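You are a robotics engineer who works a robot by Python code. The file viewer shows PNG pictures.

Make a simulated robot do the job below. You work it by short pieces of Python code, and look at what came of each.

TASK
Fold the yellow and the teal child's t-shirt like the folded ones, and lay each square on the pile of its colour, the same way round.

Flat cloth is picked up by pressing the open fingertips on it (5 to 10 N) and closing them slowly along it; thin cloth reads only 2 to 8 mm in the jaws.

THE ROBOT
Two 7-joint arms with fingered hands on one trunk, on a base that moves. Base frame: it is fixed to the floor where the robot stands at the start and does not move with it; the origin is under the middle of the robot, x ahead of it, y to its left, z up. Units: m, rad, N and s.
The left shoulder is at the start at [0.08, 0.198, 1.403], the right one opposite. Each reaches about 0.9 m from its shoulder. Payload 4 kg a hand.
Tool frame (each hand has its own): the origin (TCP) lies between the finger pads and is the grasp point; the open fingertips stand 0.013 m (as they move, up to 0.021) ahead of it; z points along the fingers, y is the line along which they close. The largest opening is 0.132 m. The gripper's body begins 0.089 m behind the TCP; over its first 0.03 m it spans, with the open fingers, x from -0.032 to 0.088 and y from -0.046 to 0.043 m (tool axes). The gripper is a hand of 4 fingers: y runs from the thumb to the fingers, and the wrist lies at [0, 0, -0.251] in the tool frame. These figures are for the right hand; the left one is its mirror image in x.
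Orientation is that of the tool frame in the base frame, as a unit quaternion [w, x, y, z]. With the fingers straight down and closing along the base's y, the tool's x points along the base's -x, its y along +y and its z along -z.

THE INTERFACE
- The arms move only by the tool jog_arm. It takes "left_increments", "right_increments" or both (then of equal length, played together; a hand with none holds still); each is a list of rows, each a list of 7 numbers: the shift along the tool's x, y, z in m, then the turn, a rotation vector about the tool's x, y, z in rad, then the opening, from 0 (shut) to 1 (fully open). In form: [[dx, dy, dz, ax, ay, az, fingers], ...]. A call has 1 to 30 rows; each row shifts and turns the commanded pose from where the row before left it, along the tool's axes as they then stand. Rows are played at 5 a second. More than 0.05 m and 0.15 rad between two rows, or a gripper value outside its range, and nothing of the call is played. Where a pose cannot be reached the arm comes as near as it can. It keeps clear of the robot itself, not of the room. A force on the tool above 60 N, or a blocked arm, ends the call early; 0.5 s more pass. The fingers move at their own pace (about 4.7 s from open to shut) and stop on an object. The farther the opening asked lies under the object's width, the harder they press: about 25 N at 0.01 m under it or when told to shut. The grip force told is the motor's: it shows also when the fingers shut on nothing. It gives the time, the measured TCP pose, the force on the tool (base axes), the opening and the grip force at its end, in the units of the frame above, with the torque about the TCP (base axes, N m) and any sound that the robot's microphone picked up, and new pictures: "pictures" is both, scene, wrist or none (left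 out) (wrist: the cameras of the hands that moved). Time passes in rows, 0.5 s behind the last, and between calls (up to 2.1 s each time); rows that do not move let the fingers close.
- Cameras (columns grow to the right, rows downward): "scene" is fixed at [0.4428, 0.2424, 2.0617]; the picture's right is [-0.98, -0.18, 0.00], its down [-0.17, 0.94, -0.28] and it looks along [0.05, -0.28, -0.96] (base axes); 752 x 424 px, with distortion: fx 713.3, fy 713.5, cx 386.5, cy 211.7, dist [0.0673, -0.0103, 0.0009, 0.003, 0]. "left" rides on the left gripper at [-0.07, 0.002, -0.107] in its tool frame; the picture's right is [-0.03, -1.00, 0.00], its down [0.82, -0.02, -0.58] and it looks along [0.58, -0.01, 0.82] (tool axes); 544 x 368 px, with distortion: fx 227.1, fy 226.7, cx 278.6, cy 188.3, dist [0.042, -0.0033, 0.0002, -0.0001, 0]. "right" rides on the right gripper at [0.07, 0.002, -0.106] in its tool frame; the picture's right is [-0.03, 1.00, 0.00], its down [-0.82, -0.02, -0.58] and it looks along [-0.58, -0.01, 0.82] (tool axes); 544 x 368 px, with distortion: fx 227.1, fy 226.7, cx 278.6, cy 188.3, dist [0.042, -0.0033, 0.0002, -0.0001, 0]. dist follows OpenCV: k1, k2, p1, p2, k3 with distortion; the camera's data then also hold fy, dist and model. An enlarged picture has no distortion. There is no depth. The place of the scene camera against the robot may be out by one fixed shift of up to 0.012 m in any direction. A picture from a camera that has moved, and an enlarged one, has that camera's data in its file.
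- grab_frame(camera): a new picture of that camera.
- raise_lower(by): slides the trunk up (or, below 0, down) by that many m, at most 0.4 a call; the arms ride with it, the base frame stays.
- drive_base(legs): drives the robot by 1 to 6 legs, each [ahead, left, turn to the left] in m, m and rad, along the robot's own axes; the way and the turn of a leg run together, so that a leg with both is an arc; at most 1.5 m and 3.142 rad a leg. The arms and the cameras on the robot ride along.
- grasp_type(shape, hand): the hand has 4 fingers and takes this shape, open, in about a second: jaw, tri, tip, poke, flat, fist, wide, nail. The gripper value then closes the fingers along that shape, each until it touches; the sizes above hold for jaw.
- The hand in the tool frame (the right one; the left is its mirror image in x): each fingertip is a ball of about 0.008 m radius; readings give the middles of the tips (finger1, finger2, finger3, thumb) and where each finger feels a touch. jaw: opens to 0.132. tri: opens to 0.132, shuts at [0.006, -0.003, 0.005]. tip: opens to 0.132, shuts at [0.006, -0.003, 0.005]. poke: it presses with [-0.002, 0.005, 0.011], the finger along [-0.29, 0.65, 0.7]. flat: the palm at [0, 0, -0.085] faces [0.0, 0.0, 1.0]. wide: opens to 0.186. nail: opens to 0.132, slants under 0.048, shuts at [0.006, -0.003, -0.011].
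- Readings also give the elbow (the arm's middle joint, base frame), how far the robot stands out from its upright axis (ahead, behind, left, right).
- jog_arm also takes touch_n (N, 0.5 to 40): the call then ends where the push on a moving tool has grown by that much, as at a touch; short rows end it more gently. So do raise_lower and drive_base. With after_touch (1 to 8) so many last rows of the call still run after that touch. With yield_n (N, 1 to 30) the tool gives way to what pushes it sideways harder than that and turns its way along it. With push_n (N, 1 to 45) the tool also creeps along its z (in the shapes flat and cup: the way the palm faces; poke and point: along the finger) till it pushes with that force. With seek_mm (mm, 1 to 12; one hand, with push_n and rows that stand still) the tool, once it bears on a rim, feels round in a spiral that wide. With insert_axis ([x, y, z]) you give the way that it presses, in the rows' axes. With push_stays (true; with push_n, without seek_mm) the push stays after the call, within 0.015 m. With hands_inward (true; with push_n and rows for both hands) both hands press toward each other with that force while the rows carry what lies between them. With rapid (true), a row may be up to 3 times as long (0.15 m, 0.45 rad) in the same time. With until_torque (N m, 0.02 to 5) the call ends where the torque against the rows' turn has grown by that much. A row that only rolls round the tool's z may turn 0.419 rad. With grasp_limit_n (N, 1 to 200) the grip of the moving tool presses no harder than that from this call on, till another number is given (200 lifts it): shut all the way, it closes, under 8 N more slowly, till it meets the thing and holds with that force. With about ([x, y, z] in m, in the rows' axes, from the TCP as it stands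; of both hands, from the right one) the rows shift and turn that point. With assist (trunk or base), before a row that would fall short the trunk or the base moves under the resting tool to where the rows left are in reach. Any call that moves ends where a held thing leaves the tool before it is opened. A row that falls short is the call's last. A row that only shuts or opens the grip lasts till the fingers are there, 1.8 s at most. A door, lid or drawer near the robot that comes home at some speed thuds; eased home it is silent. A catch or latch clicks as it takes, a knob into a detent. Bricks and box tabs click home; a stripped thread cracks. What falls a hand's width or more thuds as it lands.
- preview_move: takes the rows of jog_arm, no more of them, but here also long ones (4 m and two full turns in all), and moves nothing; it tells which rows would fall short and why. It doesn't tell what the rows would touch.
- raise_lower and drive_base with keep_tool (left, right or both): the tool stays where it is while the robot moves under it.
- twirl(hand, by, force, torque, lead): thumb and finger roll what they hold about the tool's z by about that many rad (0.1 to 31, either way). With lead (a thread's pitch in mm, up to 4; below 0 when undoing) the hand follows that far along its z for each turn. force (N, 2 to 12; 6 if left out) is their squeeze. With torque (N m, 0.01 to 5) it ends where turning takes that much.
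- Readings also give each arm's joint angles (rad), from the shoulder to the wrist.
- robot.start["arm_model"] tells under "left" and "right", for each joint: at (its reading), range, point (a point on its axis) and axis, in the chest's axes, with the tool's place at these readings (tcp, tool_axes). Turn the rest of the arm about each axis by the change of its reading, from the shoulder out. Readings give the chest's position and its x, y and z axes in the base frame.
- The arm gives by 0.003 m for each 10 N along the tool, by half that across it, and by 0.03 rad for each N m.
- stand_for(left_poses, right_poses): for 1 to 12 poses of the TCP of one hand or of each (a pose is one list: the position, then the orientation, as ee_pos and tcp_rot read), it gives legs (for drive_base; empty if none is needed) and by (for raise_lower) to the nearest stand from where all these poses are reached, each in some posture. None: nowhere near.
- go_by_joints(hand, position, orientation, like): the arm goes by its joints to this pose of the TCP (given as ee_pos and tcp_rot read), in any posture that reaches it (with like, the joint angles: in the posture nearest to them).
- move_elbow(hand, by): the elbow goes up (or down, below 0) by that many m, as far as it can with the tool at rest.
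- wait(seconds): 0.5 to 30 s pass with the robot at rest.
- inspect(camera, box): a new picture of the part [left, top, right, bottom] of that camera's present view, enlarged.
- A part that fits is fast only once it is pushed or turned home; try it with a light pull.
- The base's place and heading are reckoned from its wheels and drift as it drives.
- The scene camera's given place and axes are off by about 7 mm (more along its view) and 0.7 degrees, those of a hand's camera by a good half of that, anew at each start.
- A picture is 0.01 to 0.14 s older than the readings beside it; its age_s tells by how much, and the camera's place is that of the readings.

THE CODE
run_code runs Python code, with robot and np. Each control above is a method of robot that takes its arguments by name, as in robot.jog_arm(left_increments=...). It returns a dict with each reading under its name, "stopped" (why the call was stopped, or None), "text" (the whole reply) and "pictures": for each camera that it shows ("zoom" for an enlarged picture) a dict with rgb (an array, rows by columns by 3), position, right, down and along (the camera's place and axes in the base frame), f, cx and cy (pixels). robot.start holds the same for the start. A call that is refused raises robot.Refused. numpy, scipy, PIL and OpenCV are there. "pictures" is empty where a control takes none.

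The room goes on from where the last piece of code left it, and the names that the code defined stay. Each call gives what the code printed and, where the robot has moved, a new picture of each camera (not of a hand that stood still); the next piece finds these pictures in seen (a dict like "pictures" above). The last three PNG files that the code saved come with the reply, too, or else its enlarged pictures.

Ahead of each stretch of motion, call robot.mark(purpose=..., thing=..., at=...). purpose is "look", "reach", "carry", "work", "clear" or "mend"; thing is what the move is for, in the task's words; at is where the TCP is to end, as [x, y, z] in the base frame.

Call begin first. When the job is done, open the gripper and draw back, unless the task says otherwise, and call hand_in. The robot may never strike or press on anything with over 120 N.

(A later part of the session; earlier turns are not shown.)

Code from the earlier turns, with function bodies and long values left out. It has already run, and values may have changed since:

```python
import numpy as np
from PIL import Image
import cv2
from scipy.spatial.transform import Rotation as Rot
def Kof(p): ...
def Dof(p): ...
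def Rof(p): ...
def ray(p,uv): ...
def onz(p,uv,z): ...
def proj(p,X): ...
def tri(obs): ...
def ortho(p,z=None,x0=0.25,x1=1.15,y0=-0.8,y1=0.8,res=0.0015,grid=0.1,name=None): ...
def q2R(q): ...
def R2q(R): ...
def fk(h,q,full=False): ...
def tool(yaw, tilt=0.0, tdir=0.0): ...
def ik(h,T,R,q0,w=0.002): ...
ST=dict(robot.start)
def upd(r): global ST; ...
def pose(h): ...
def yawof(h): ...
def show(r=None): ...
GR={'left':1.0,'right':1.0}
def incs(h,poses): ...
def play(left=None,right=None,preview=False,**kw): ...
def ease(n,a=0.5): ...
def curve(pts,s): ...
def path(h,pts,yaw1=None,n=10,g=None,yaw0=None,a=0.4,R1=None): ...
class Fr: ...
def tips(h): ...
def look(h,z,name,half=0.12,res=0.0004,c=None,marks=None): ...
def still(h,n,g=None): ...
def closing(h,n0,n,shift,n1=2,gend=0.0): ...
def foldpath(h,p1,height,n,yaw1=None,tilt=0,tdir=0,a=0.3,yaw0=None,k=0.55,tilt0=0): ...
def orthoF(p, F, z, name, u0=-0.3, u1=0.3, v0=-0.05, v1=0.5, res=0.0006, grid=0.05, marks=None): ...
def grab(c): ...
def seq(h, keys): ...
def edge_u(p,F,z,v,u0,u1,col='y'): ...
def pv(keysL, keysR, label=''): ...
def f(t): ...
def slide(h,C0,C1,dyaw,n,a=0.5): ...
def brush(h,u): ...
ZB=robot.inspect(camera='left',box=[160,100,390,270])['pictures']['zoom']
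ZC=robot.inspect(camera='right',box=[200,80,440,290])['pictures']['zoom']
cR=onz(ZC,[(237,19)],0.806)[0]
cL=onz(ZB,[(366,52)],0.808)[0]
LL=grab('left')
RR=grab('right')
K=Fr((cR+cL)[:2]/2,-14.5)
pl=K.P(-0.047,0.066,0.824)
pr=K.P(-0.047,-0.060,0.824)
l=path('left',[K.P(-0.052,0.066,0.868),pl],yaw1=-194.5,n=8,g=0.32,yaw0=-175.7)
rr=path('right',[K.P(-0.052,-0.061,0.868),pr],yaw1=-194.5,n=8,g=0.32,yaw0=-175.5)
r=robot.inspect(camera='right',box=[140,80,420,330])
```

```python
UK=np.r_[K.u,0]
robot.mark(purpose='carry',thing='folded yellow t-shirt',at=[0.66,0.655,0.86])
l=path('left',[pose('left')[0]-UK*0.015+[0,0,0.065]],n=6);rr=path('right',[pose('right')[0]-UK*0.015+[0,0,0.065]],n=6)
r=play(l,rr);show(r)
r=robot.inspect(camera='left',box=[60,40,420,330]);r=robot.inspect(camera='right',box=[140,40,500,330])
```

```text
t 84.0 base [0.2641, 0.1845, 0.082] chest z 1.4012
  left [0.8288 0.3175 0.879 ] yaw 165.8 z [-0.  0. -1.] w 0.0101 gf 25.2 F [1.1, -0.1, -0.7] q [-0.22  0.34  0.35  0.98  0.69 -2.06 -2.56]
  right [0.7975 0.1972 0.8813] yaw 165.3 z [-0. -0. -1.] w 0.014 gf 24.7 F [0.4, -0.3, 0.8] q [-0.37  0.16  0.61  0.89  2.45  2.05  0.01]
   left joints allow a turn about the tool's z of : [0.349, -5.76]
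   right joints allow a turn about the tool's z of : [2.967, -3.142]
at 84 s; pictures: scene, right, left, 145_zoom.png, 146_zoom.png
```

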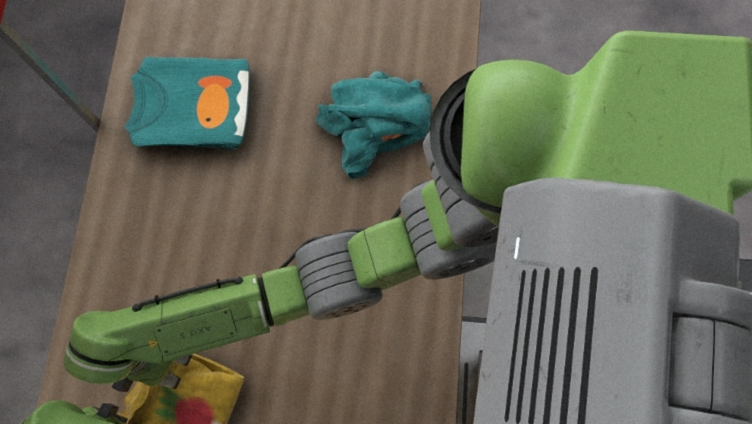

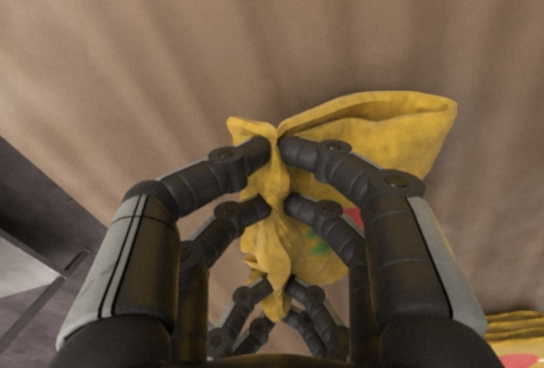

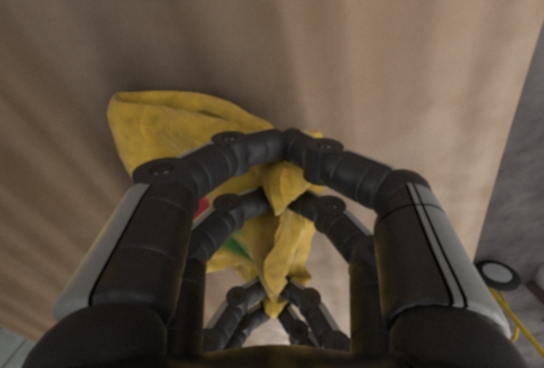

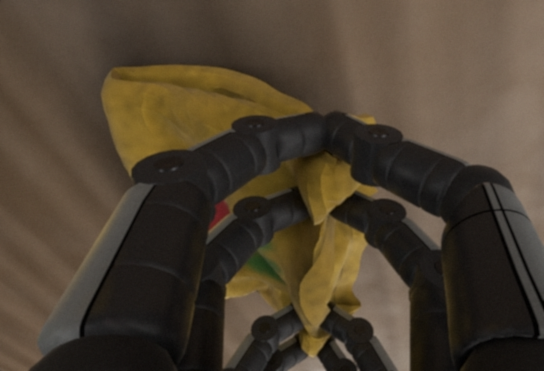

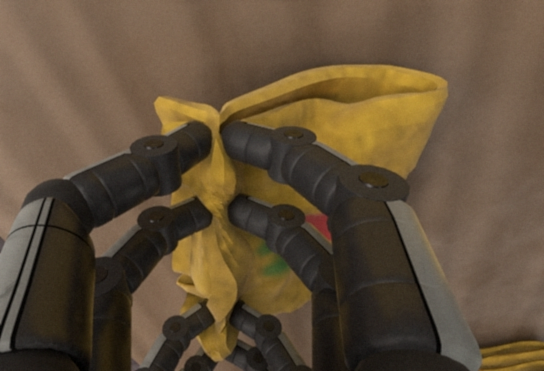

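```python
def pair(pts,dyaw,n,a=0.4,dsep=0.0,g=None):
    # both hands as one rigid pair; pts: way of the middle
    (p1,R1),(p2,R2)=pose('left'),pose('right');c=(p1+p2)/2;s=ease(n,a);P=curve([c]+[np.array(x,float) for x in pts],s)
    d=(p1-p2)/2;dz=d[2];d=np.array([d[0],d[1],0]);L=[];Rr=[];y1,y2=yawof('left'),yawof('right')
    for i in range(n):
        Rz=Rot.from_euler('z',dyaw*s[i],degrees=True).as_matrix();e=Rz@d*(1+dsep*s[i]/(2*np.linalg.norm(d)))+[0,0,dz*(1-s[i])]
        L.append((P[i]+e,tool(y1+dyaw*s[i]),GR['left'] if g is None else g));Rr.append((P[i]-e,tool(y2+dyaw*s[i]),GR['right'] if g is None else g))
    return L,Rr
def mid(): return (pose('left')[0]+pose('right')[0])/2
def pairyaw():
    d=pose('left')[0]-pose('right')[0];return np.degrees(np.arctan2(d[1],d[0]))-90
print(mid(),pairyaw())
l,rr=pair([[0.735,0.285,0.965],[0.654,0.335,1.04]],4-pairyaw(),14)
play(l,rr,preview=True)
r=play(l,rr);show(r)
```

```text
[0.8132 0.2573 0.8801] -14.584030327322594
every row is in reach
left fingertips at the last pose, as now bent (base frame): [[0.645, 0.414, 1.04], [0.642, 0.378, 1.038], [0.663, 0.379, 1.037], [0.654, 0.415, 1.039]]
right fingertips at the last pose, as now bent (base frame): [[0.652, 0.254, 1.038], [0.647, 0.29, 1.036], [0.667, 0.291, 1.036], [0.67, 0.254, 1.037]]
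t 88.6 base [0.2642, 0.1845, 0.082] chest z 1.4012
  left [0.6489 0.3963 1.0421] yaw -175.7 z [-0.  0. -1.] w 0.0101 gf 25.3 F [0.1, 0.5, 0.4] q [-0.05 -0.78  1.57  1.25  1.21 -2.77 -1.89]
  right [0.6587 0.2731 1.0399] yaw -176.2 z [ 0. -0. -1.] w 0.014 gf 25.4 F [0.3, 0.1, 0.9] q [-0.69 -0.3   1.38  0.94  1.98  2.71 -0.46]
   left joints allow a turn about the tool's z of : [1.047, -4.887]
   right joints allow a turn about the tool's z of : [3.491, -2.618]
at 89 s; pictures: scene, right, left
```

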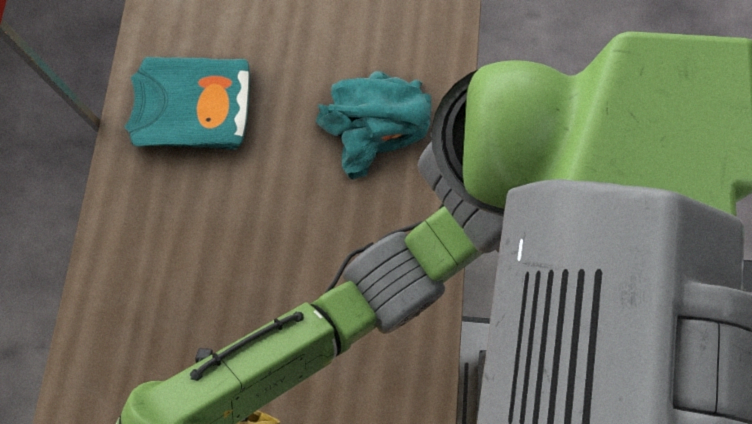

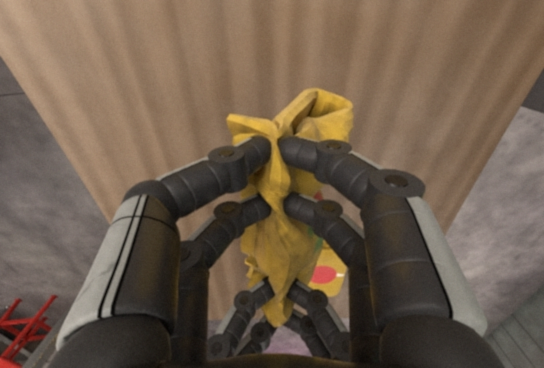

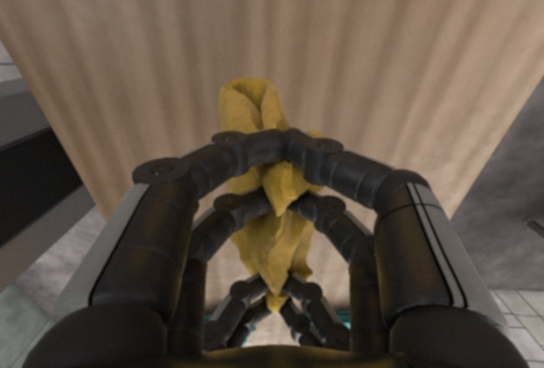

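```python
def drive_to(x,y,hd=None,**kw):
    bx,by,bh=ST['robot x, y, heading'];dx,dy=x-bx,y-by;c,s=np.cos(bh),np.sin(bh)
    return upd(robot.drive_base(legs=[[float(c*dx+s*dy),float(-s*dx+c*dy),0.0 if hd is None else float(hd-bh)]],**kw))
robot.mark(purpose='carry',thing='folded yellow t-shirt to the yellow pile',at=[0.52,0.653,1.04])
r=drive_to(0.135,0.50);show(r)
L6=grab('left');R6=grab('right')
ortho(L6,z=0.836,name='a.png',y0=0.45,y1=0.85,x0=0.4,x1=0.8,res=0.0005,grid=0.05)
ortho(R6,z=0.836,name='b.png',y0=0.45,y1=0.85,x0=0.4,x1=0.8,res=0.0005,grid=0.05)
```

```text
t 91.6 base [0.1468, 0.4925, 0.07] chest z 1.4012
  left [0.525  0.7034 1.0415] yaw -176.1 z [-0.  0. -1.] w 0.0101 gf 24.9 F [0.6, 0.0, 0.3] q [-0.05 -0.78  1.57  1.25  1.21 -2.77 -1.89]
  right [0.5343 0.58   1.0397] yaw -176.5 z [ 0. -0. -1.] w 0.014 gf 24.8 F [-0.8, -0.2, -0.2] q [-0.69 -0.32  1.41  0.91  2.01  2.68 -0.43]
at 92 s; pictures: scene, right, left, a.png, b.png
```

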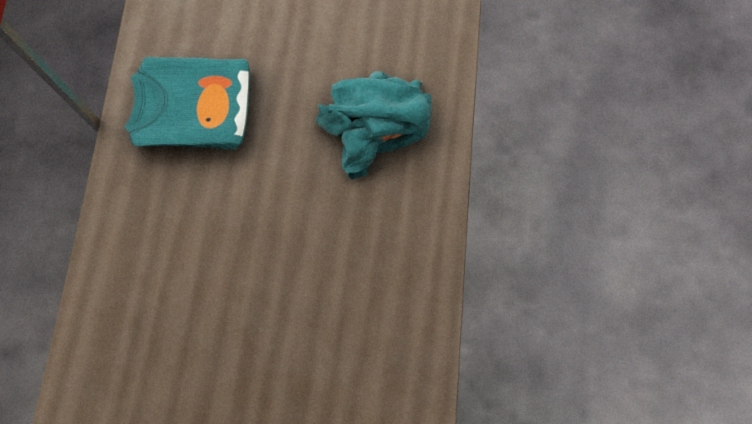

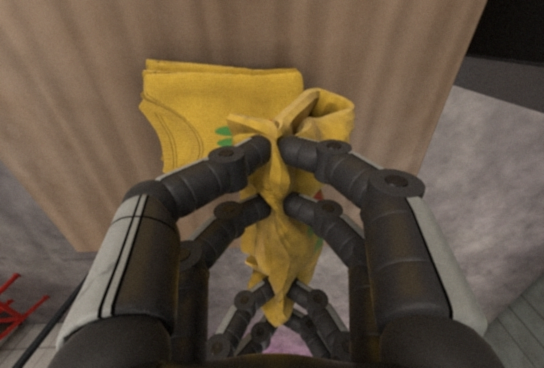

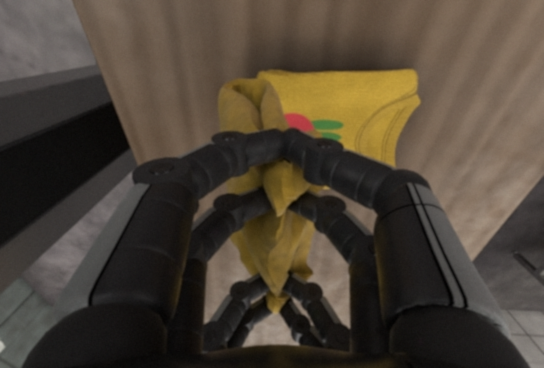

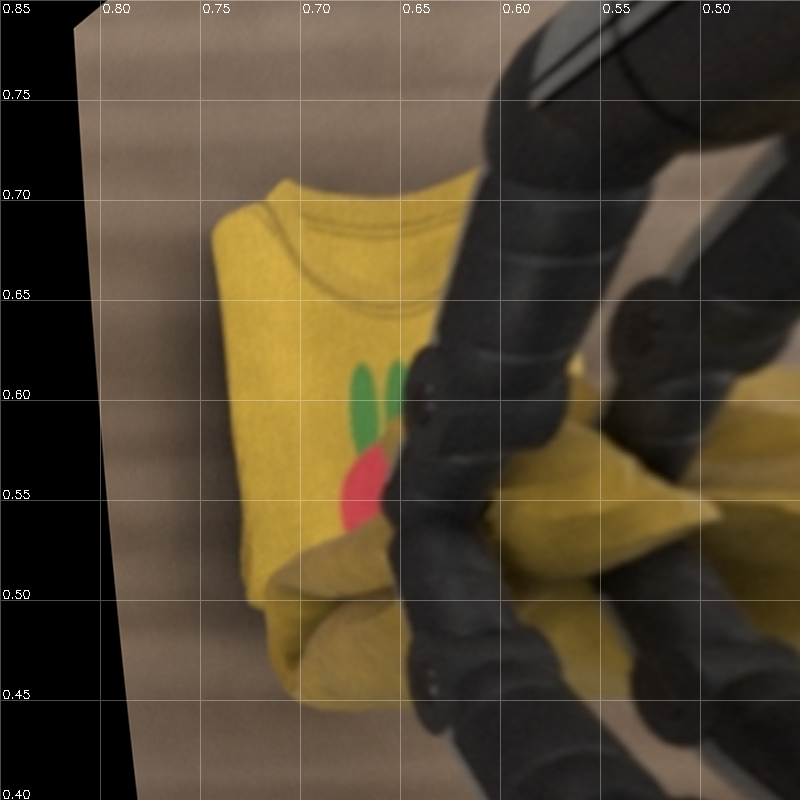

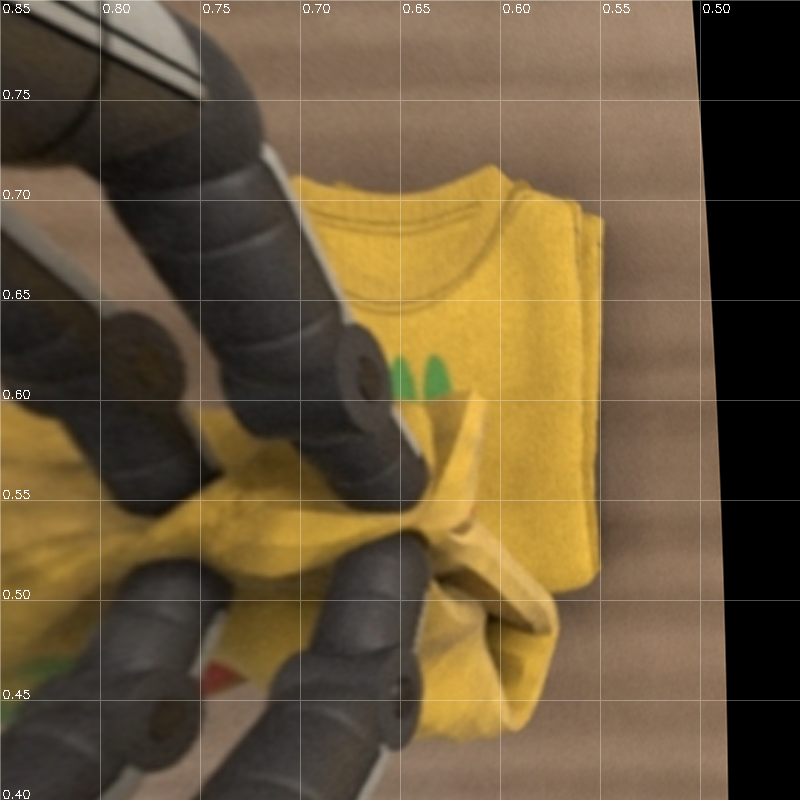

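```python
PY=Fr([0.499,0.641],3.3)
print(PY.inv(mid()),pairyaw())
robot.mark(purpose='carry',thing='folded yellow t-shirt onto the yellow pile',at=list(map(float,PY.P(0.14,0,0.865))))
l,rr=pair([PY.P(0.028,0,1.0),PY.P(0.075,0,0.945),PY.P(0.112,0,0.895),PY.P(0.128,0,0.874)],3.3-pairyaw(),16,a=0.3)
play(l,rr,preview=True)
r=play(l,rr);show(r)
L7=grab('left');R7=grab('right')
orthoF(L7,PY,0.842,'a.png',u0=-0.06,u1=0.26,v0=-0.15,v1=0.15,res=0.0005,grid=0.02)
orthoF(R7,PY,0.842,'b.png',u0=-0.06,u1=0.26,v0=-0.15,v1=0.15,res=0.0005,grid=0.02)
```

```text
[ 0.0306 -0.0011] 4.309929814768196
every row is in reach
left fingertips at the last pose, as now bent (base frame): [[0.621, 0.727, 0.873], [0.616, 0.691, 0.871], [0.636, 0.692, 0.87], [0.63, 0.727, 0.872]]
right fingertips at the last pose, as now bent (base frame): [[0.623, 0.567, 0.872], [0.621, 0.603, 0.871], [0.64, 0.604, 0.871], [0.641, 0.567, 0.872]]
t 95.5 base [0.1468, 0.4925, 0.07] chest z 1.4002
  left [0.624  0.7093 0.8751] yaw -177.2 z [-0. -0. -1.] w 0.0101 gf 25.3 F [0.5, 0.4, 2.3] q [-0.04 -0.18  0.88  0.98  0.7  -2.07 -2.43]
  right [0.6304 0.5859 0.8747] yaw -177.7 z [ 0.  0. -1.] w 0.014 gf 24.5 F [0.6, -2.0, 1.9] q [-0.56  0.13  0.77  0.69  2.52  1.93 -0.03]
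   left joints allow a turn about the tool's z of : [0.524, -5.585]
   right joints allow a turn about the tool's z of : [3.142, -2.967]
at 95 s; pictures: scene, right, left, a.png, b.png
```

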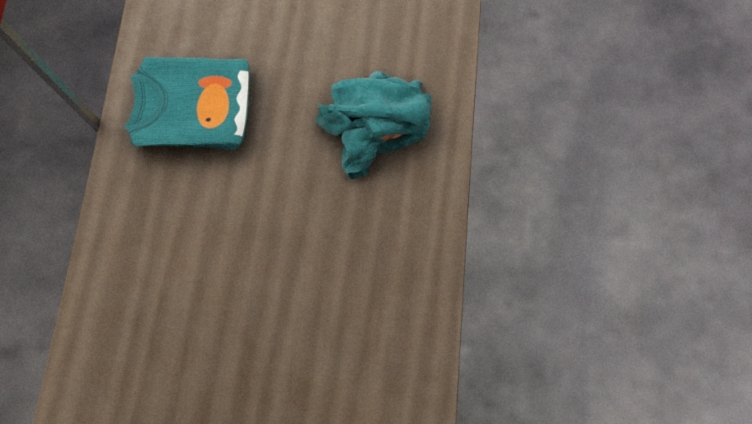

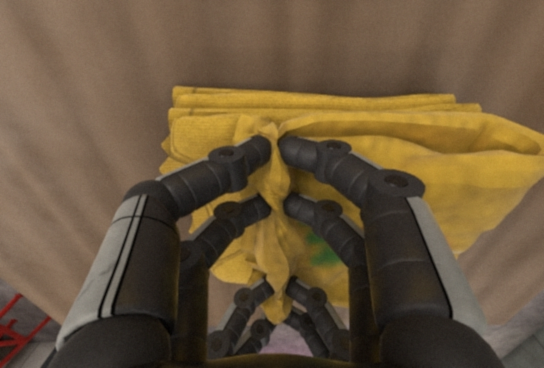

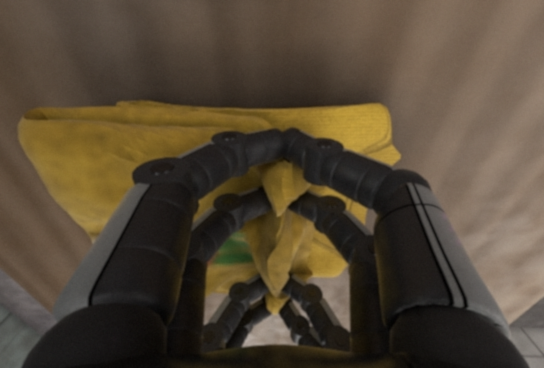

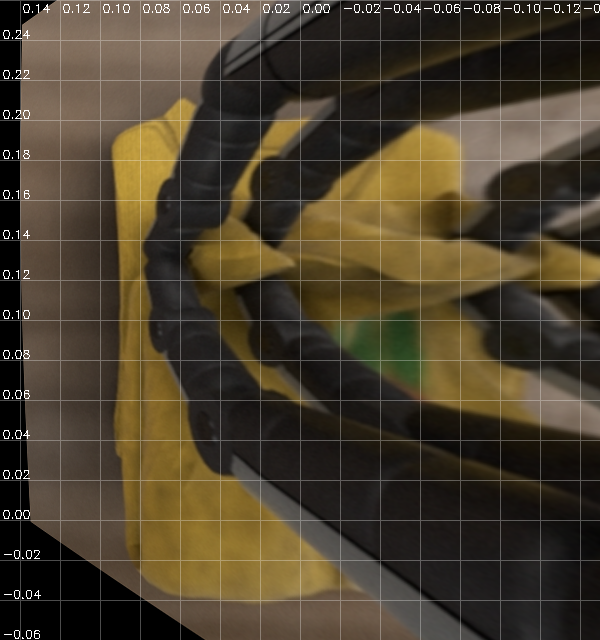

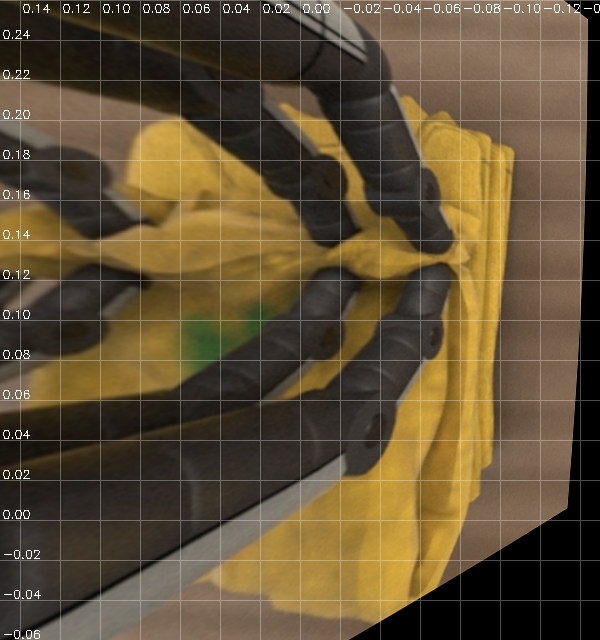

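```python
d=(pose('left')[0]-pose('right')[0])/2;d[2]=0
T3=tool(-176.9)
def rel(h,sg): return seq(h,[(4,PY.P(0.144,-0.005,0.860)+sg*d,T3,0),(7,PY.P(0.169,-0.005,0.860)+sg*d,T3,0.45),(2,PY.P(0.172,-0.005,0.885)+sg*d,T3,0.45),(4,PY.P(0.13,-0.005,0.99)+sg*d*1.5,T3,0.8)])
l=rel('left',1);rr=rel('right',-1)
play(l,rr,preview=True)
r=play(l[:4],rr[:4]);show(r)
robot.mark(purpose='clear',thing='folded yellow t-shirt on its pile',at=list(map(float,l[-1][0])))
r=play(l[4:],rr[4:]);show(r)
L8=grab('left');R8=grab('right')
orthoF(L8,PY,0.848,'a.png',u0=-0.06,u1=0.28,v0=-0.15,v1=0.15,res=0.0005,grid=0.02)
orthoF(R8,PY,0.848,'b.png',u0=-0.06,u1=0.28,v0=-0.15,v1=0.15,res=0.0005,grid=0.02)
```

```text
every row is in reach
left fingertips at the last pose, as now bent (base frame): [[0.62, 0.754, 0.988], [0.616, 0.717, 0.986], [0.636, 0.719, 0.985], [0.629, 0.754, 0.987]]
right fingertips at the last pose, as now bent (base frame): [[0.628, 0.532, 0.987], [0.625, 0.568, 0.986], [0.644, 0.569, 0.986], [0.646, 0.532, 0.987]]
t 98.8 base [0.1466, 0.4925, 0.07] chest z 1.4005
  left [0.6372 0.7066 0.8647] yaw -176.9 z [ 0.01 -0.   -1.  ] w 0.0101 gf 24.9 F [-3.0, 1.4, 11.2] q [-0.04 -0.1   0.81  0.92  0.66 -2.   -2.46]
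  right [0.6437 0.5845 0.8662] yaw -176.6 z [-0.01  0.01 -1.  ] w 0.014 gf 25.0 F [-7.2, 1.1, 14.6] q [-0.53  0.22  0.68  0.63  2.56  1.87 -0.05]
   left joints allow a turn about the tool's z of : [0.524, -5.585]
   right joints allow a turn about the tool's z of : [3.142, -2.967]
t 102.5 base [0.1468, 0.4925, 0.07] chest z 1.4002
  left [0.6271 0.7352 0.985 ] yaw -176.7 z [-0. -0. -1.] w 0.1026 gf 0.1 F [0.6, -0.3, 0.0] q [ 0.02 -0.25  1.22  0.93  0.94 -2.45 -2.24]
  right [0.636  0.5503 0.9834] yaw -177.1 z [ 0.   -0.01 -1.  ] w 0.1037 gf 0.0 F [-0.9, 0.0, 0.3] q [-0.5  -0.01  1.13  0.71  2.27  2.32 -0.34]
   left joints allow a turn about the tool's z of : [1.047, -5.411]
   right joints allow a turn about the tool's z of : [3.665, -2.793]
at 102 s; pictures: scene, right, left, a.png, b.png
```

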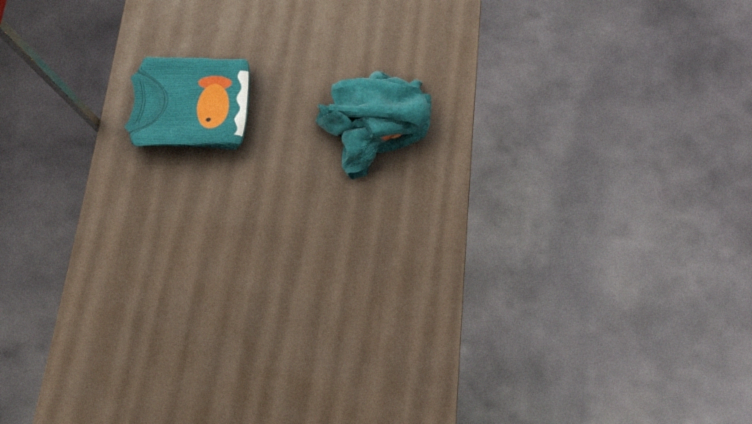

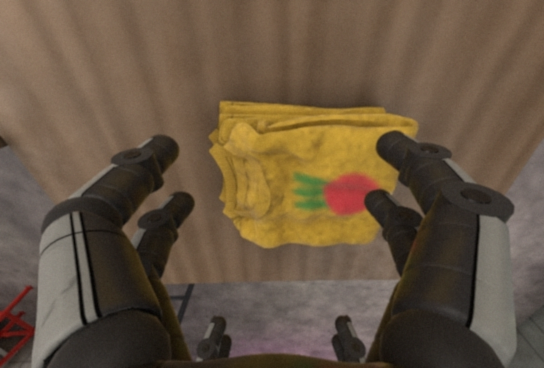

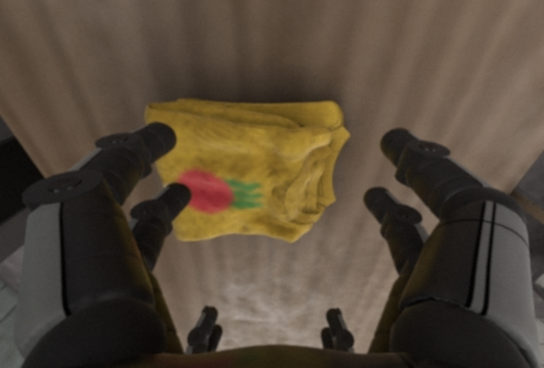

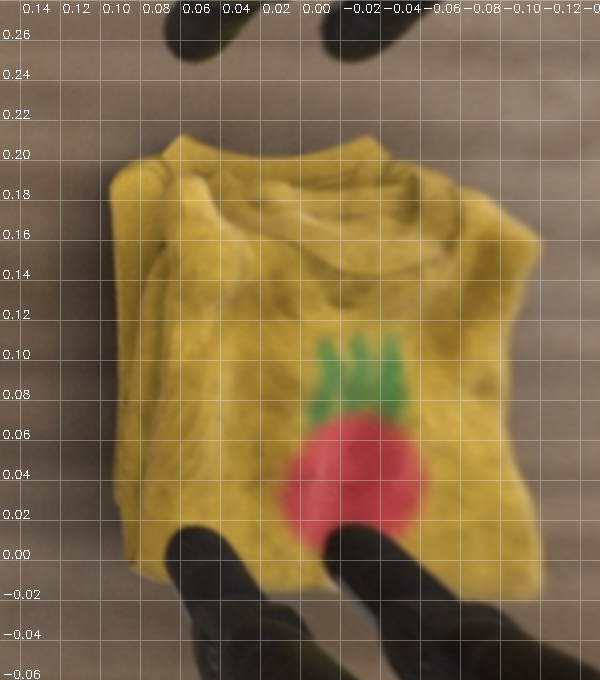

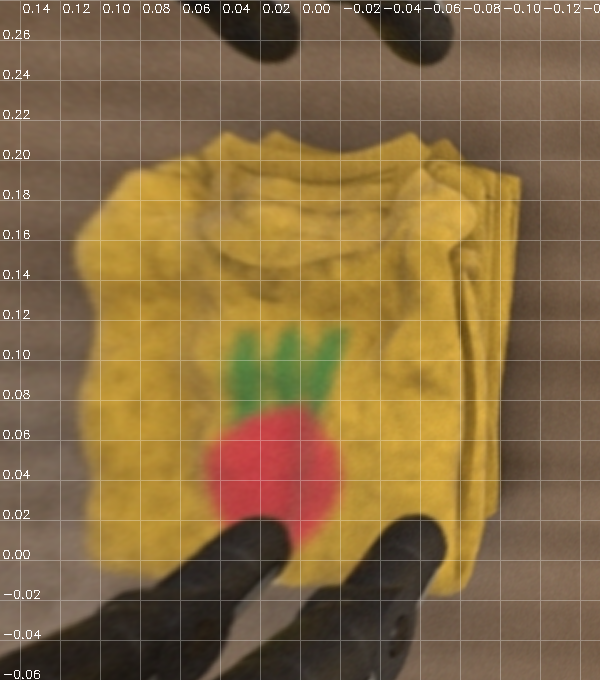

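```python
ZB=robot.inspect(camera='left',box=[130,85,370,255])['pictures']['zoom']
ZC=robot.inspect(camera='right',box=[190,85,430,255])['pictures']['zoom']
```

```text
at 102 s; pictures: 166_zoom.png, 167_zoom.png
```

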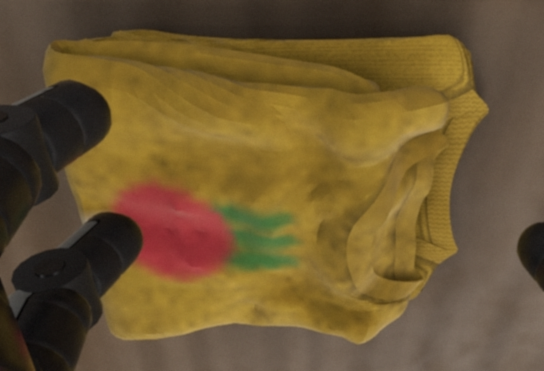

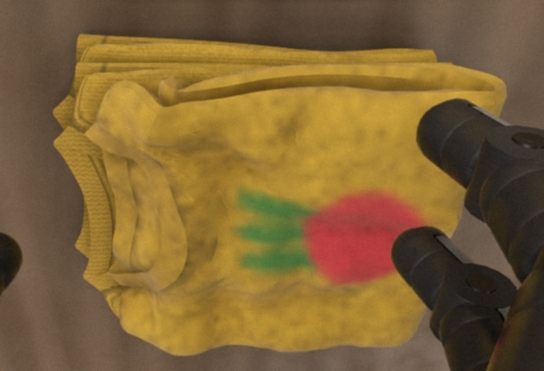

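```python
def gray(im):
    g=im.astype('f4')@np.array([0.4,0.45,0.15],'f4');return np.log(g+8)
def sweep(views,F,zs,u0,u1,v0,v1,res=0.001,win=15):
    sc=[]
    for z in zs:
        ims=[gray(orthoF(p,F,z,None,u0,u1,v0,v1,res,grid=0)) for p in views]
        ims=[cv2.GaussianBlur(i,(0,0),0.8)-cv2.GaussianBlur(i,(0,0),5) for i in ims]
        b=lambda x: cv2.GaussianBlur(x,(0,0),win/3)
        s=0;k=0
        for i in range(len(ims)):
            for j in range(i):
                s=s+b(ims[i]*ims[j])/np.sqrt(b(ims[i]**2)*b(ims[j]**2)+1e-9);k+=1
        sc.append(s/k)
    sc=np.array(sc);return zs[sc.argmax(0)],sc.max(0)
def heat(H,C,lo,hi,name,u0,u1,v0,v1,res,cmin=0.45,scale=2):
    im=cv2.applyColorMap(np.clip((H-lo)/(hi-lo)*255,0,255).astype('u1'),cv2.COLORMAP_JET)[...,::-1].copy();im[C<cmin]=40
    im=cv2.resize(im,None,fx=scale,fy=scale,interpolation=cv2.INTER_NEAREST)
    for r_ in range(10,H.shape[0],20):
        for c_ in range(10,H.shape[1],20):
            if C[r_,c_]>=cmin: cv2.putText(im,'%d'%round((H[r_,c_]-0.8)*1000),(c_*scale-8,r_*scale+4),0,0.38,(0,0,0),1)
    Image.fromarray(im).save(name)
H,C=sweep([ZB,ZC],PY,np.arange(0.795,0.905,0.001),-0.04,0.24,-0.13,0.13)
heat(H,C,0.80,0.89,'a.png',-0.04,0.24,-0.13,0.13,0.001,scale=3)
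print('radish top',tri([(ZB,(298,240)),(ZC,(237,233))]))
print('pile collar tips',tri([(ZB,(489,110)),(ZC,(84,281))]),tri([(ZB,(457,252)),(ZC,(54,143))]))
```

```text
radish top (array([0.616 , 0.637 , 0.8716]), [np.float64(0.0007605583941482088), np.float64(0.0007605583941484394)])
pile collar tips (array([0.714 , 0.7061, 0.8342]), [np.float64(8.624660853635316e-05), np.float64(8.62466085363083e-05)]) (array([0.72  , 0.6058, 0.8318]), [np.float64(6.092447224714812e-05), np.float64(6.092447224712602e-05)])
at 102 s; pictures: a.png
```

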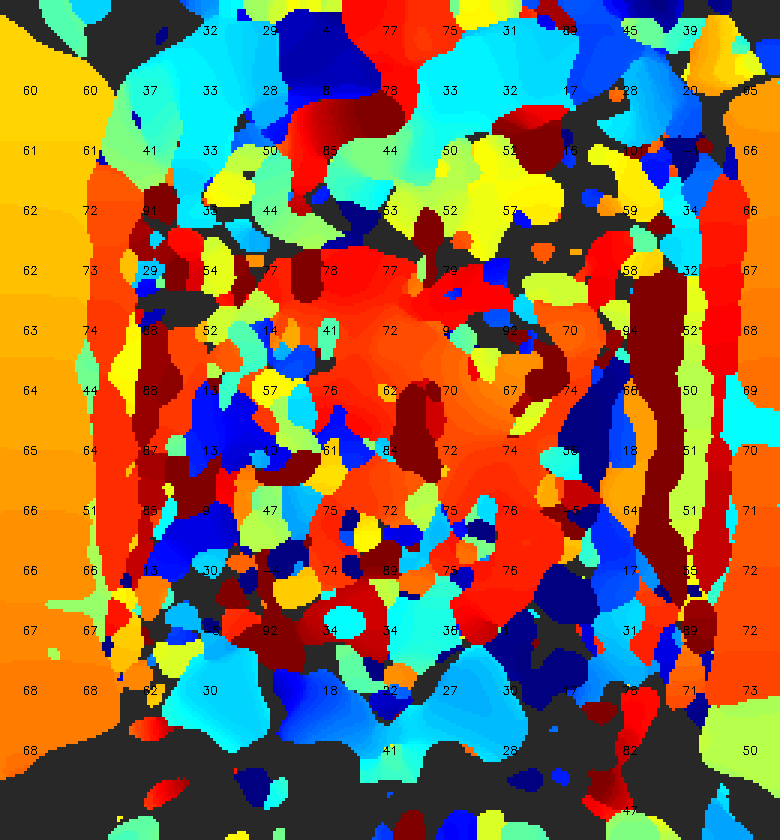

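```python
pl=PY.P(0.127,0.058,0.872);pr=PY.P(0.127,-0.068,0.872)
robot.mark(purpose='work',thing='yellow t-shirt: smooth the shoulders on the pile',at=list(map(float,pl)))
l=path('left',[PY.P(0.12,0.06,0.905),pl],yaw1=-176.7,n=8,g=0.53,a=0.7);rr=path('right',[PY.P(0.12,-0.07,0.905),pr],yaw1=-176.7,n=8,g=0.53,a=0.7)
r=play(l,rr);show(r)
r=play(still('left',7),still('right',7),push_n=4);show(r)
r=robot.inspect(camera='left',box=[120,60,440,330]);r=robot.inspect(camera='right',box=[120,60,440,330])
```

```text
t 104.9 base [0.1468, 0.4925, 0.07] chest z 1.4002
  left [0.6232 0.7065 0.871 ] yaw -176.7 z [-0. -0. -1.] w 0.0702 gf 0.1 F [0.8, 1.4, 0.3] q [-0.04 -0.19  0.89  0.96  0.69 -2.05 -2.42]
  right [0.6292 0.5802 0.872 ] yaw -176.5 z [ 0.  0. -1.] w 0.0698 gf 0.1 F [-0.4, -0.8, 0.8] q [-0.55  0.12  0.75  0.72  2.51  1.94 -0.07]
   left joints allow a turn about the tool's z of : [0.524, -5.585]
   right joints allow a turn about the tool's z of : [3.142, -2.967]
t 106.8 base [0.1468, 0.4925, 0.07] chest z 1.4002
  left [0.6235 0.7067 0.8635] yaw -176.7 z [-0. -0. -1.] w 0.0702 gf 0.1 F [1.3, 0.9, 2.3] q [-0.04 -0.17  0.87  0.95  0.68 -2.03 -2.44]
  right [0.629  0.5801 0.868 ] yaw -176.5 z [ 0.  0. -1.] w 0.0702 gf 0.0 F [-1.1, -0.8, 2.6] q [-0.55  0.12  0.74  0.72  2.52  1.92 -0.06]
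   left_mean force : [0.91, 1.18, 1.14]
   right_mean force : [-0.87, -1.06, 2.12]
   left joints allow a turn about the tool's z of : [0.524, -5.585]
   right joints allow a turn about the tool's z of : [3.142, -2.967]
at 107 s; pictures: scene, right, left, 170_zoom.png, 171_zoom.png
```

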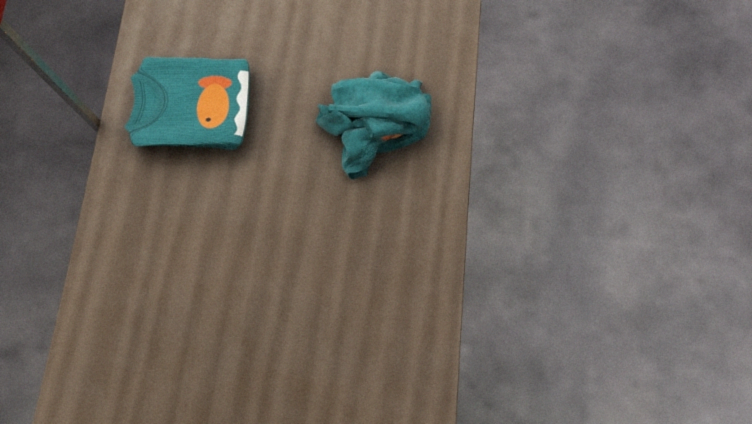

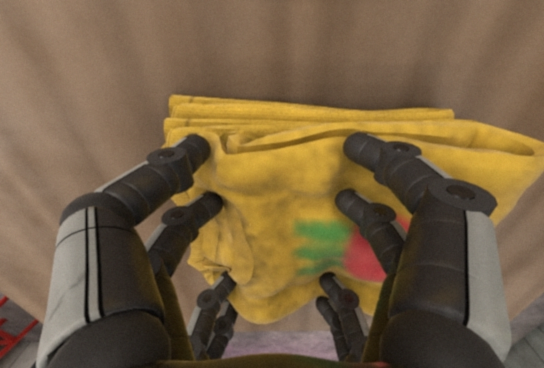

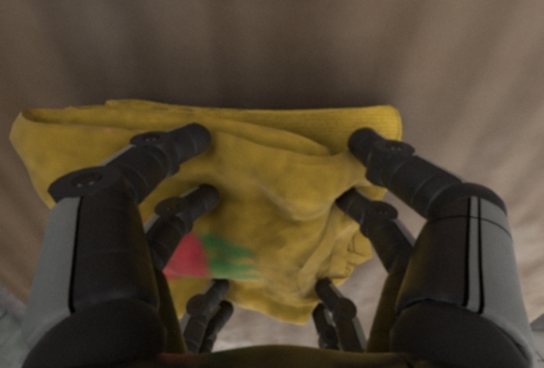

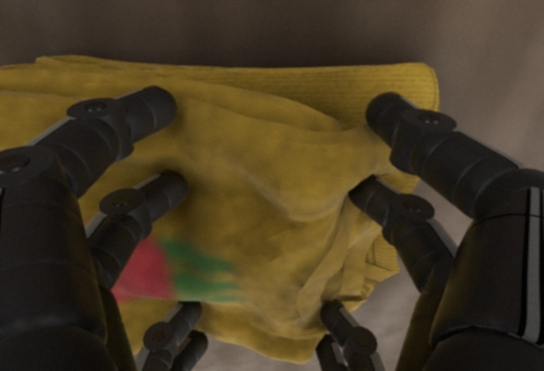

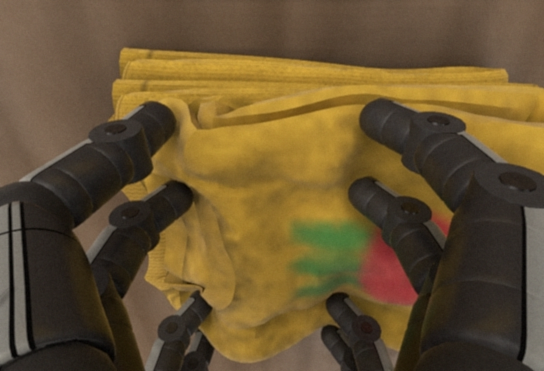

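```python
UP=np.r_[PY.u,0]
r=play(closing('left',5,6,UP*0.015,n1=1,gend=0.76),closing('right',5,6,UP*0.015,n1=1,gend=0.76),push_n=5);show(r)
Za=robot.inspect(camera='left',box=[120,60,440,330]);Zb=robot.inspect(camera='right',box=[120,60,440,330])
```

```text
t 111.8 base [0.1468, 0.4925, 0.07] chest z 1.4002
  left [0.639  0.7076 0.8614] yaw -176.7 z [-0.01 -0.   -1.  ] w 0.103 gf 0.1 F [2.2, 0.2, 2.9] q [-0.04 -0.1   0.83  0.9   0.66 -2.   -2.45]
  right [0.6448 0.5804 0.8631] yaw -176.6 z [-0.  0. -1.] w 0.1026 gf 0.0 F [1.1, 0.0, 3.7] q [-0.53  0.2   0.68  0.67  2.54  1.88 -0.06]
   left joints allow a turn about the tool's z of : [0.524, -5.585]
   right joints allow a turn about the tool's z of : [3.142, -2.967]
at 112 s; pictures: scene, right, left, 174_zoom.png, 175_zoom.png
```

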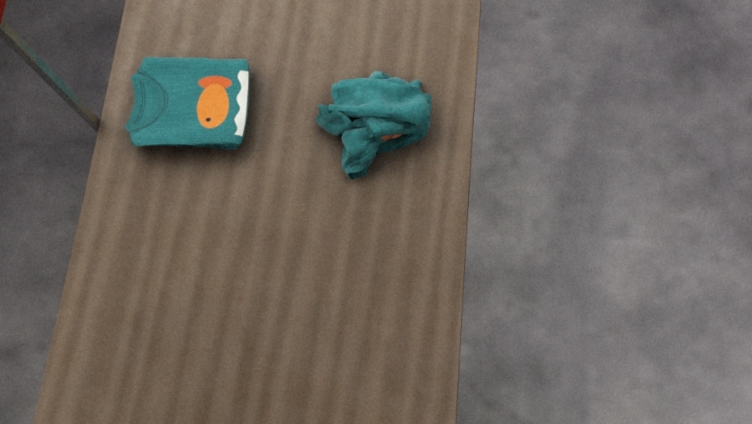

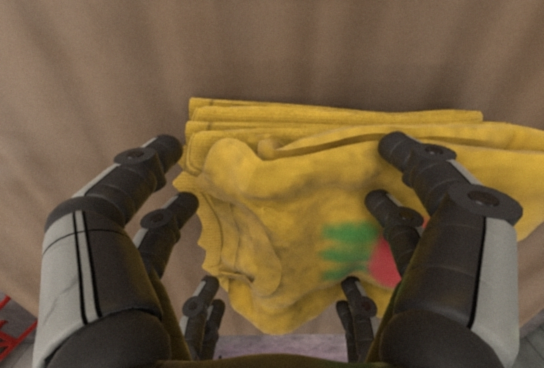

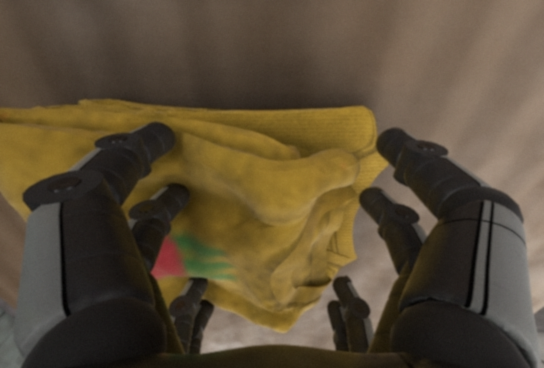

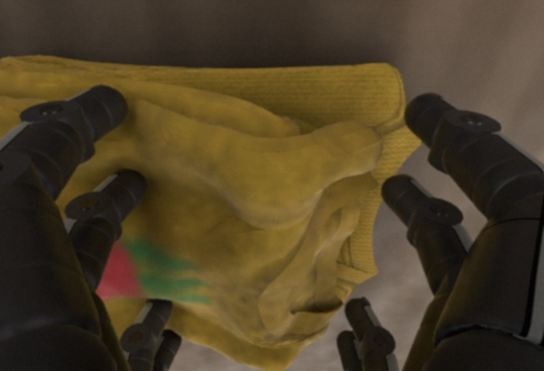

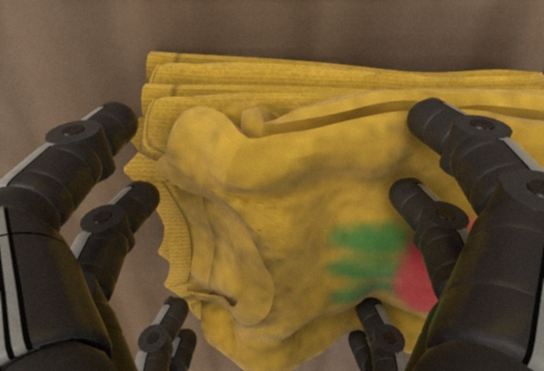

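```python
r=play(closing('left',2,6,-UP*0.014,n1=1,gend=1.0),closing('right',2,6,-UP*0.014,n1=1,gend=1.0),push_n=6);show(r)
Za=robot.inspect(camera='left',box=[80,60,440,330]);Zb=robot.inspect(camera='right',box=[120,60,480,330])
```

```text
t 114.3 base [0.1467, 0.4925, 0.07] chest z 1.4002
  left [0.6245 0.7067 0.8591] yaw -176.7 z [-0.01 -0.   -1.  ] w 0.1318 gf 0.0 F [0.0, 0.5, 3.6] q [-0.04 -0.16  0.85  0.94  0.67 -2.01 -2.45]
  right [0.6305 0.5806 0.8605] yaw -176.5 z [-0.  0. -1.] w 0.1318 gf 0.0 F [1.6, -0.7, 4.7] q [-0.55  0.15  0.71  0.71  2.54  1.9  -0.05]
   left joints allow a turn about the tool's z of : [0.524, -5.585]
   right joints allow a turn about the tool's z of : [3.142, -2.967]
at 114 s; pictures: scene, right, left, 178_zoom.png, 179_zoom.png
```

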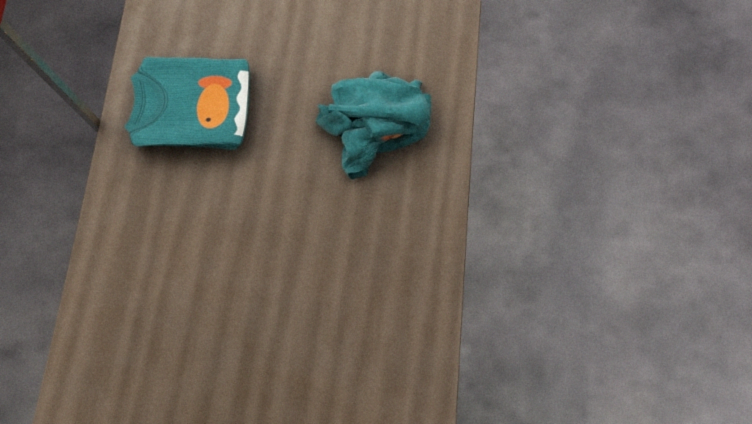

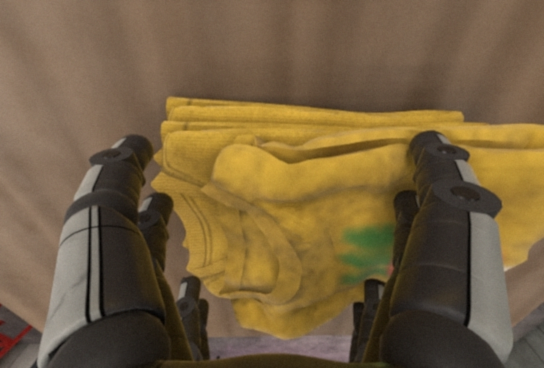

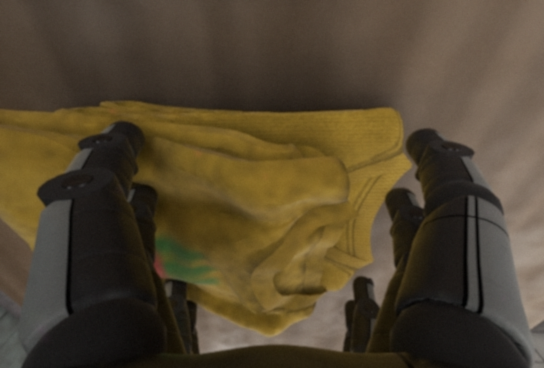

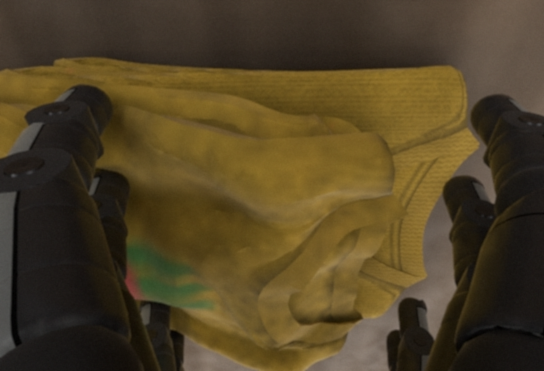

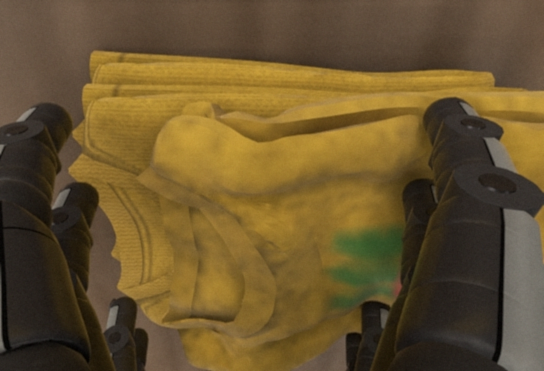

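```python
Za=robot.inspect(camera='left',box=[260,120,380,240]);Zb=robot.inspect(camera='right',box=[195,115,315,215])
for Zx,nm in ((Za,'a.png'),(Zb,'b.png')):
    im=Zx['pictures']['zoom']['rgb'].astype('f4');g=im.mean(2);lo,hi=np.percentile(g,[2,99.5])
    g=np.clip((cv2.GaussianBlur(g,(0,0),1.0)-lo)/(hi-lo),0,1)*255
    Image.fromarray(cv2.resize(g.astype('u1'),None,fx=1.8,fy=1.8,interpolation=cv2.INTER_CUBIC)).save(nm)
```

```text
at 114 s; pictures: a.png, b.png
```

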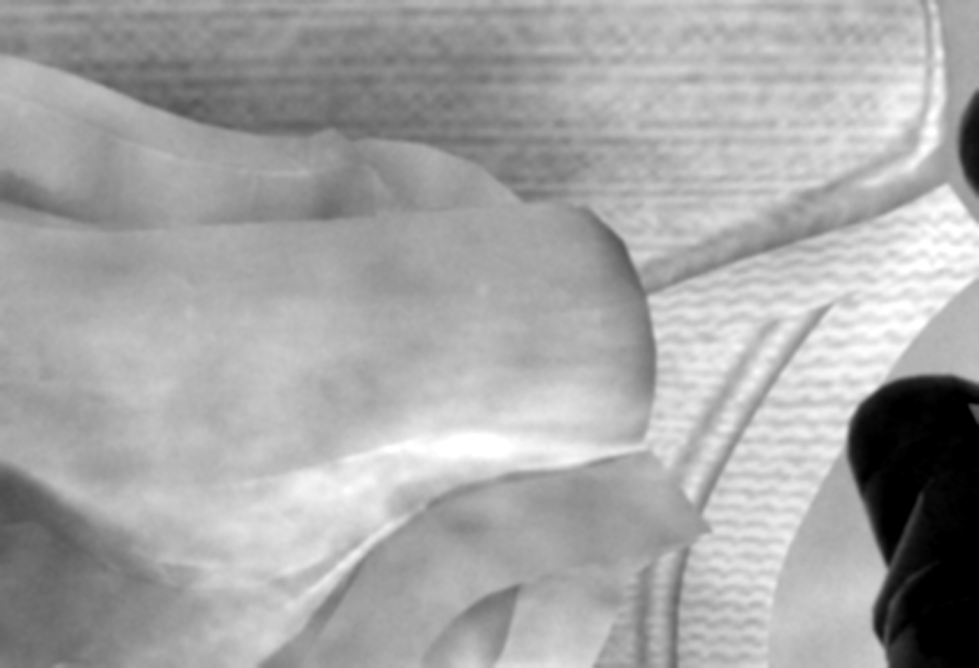

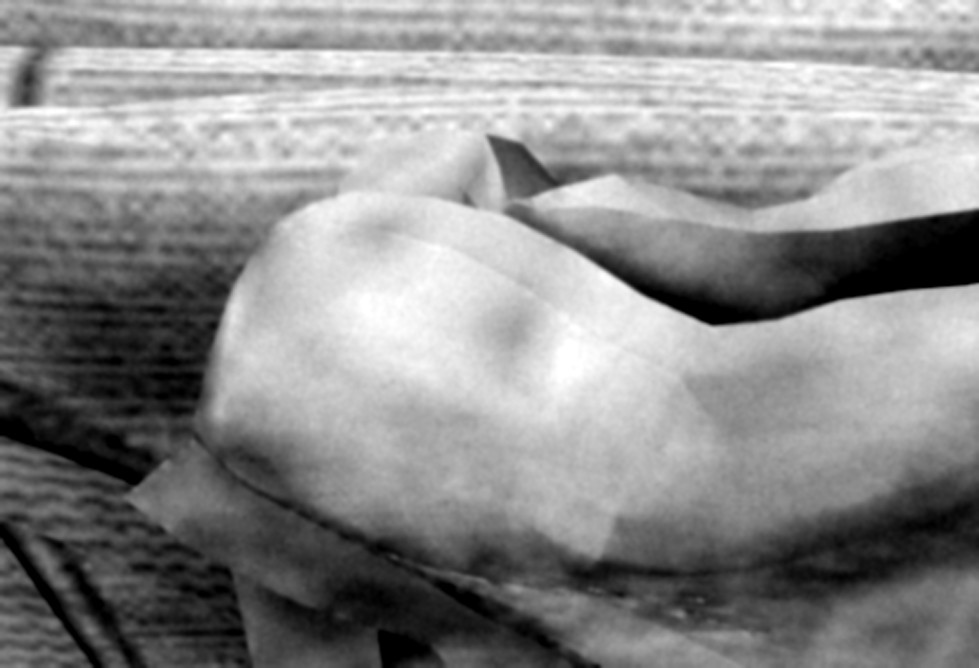

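```python
robot.mark(purpose='mend',thing='yellow t-shirt: free the tucked hem',at=list(map(float,pose('left')[0]+UP*0.09)))
l=path('left',[pose('left')[0]+UP*0.095],n=10,a=0.3);rr=path('right',[pose('right')[0]+UP*0.095],n=10,a=0.3)
play(l,rr,preview=True)
r=play(l[:5],rr[:5],push_n=5);show(r)
```

```text
every row is in reach
left fingertips at the last pose, as now bent (base frame): [[0.642, 0.726, 0.854], [0.641, 0.69, 0.855], [0.794, 0.698, 0.855], [0.792, 0.734, 0.855]]
right fingertips at the last pose, as now bent (base frame): [[0.65, 0.563, 0.855], [0.646, 0.599, 0.855], [0.799, 0.608, 0.855], [0.801, 0.571, 0.855]]
t 115.8 base [0.1468, 0.4925, 0.07] chest z 1.4002
  left [0.6711 0.7093 0.8593] yaw -176.9 z [-0.01 -0.   -1.  ] w 0.1318 gf 0.1 F [-3.5, 1.4, 5.6] q [-0.04  0.06  0.74  0.79  0.63 -1.95 -2.49]
  right [0.6769 0.583  0.8603] yaw -176.5 z [-0.01 -0.   -1.  ] w 0.1318 gf 0.1 F [-2.1, -0.3, 4.1] q [-0.5   0.39  0.54  0.56  2.58  1.8  -0.05]
   left joints allow a turn about the tool's z of : [0.524, -5.585]
   right joints allow a turn about the tool's z of : [2.967, -2.967]
at 116 s; pictures: scene, right, left
```

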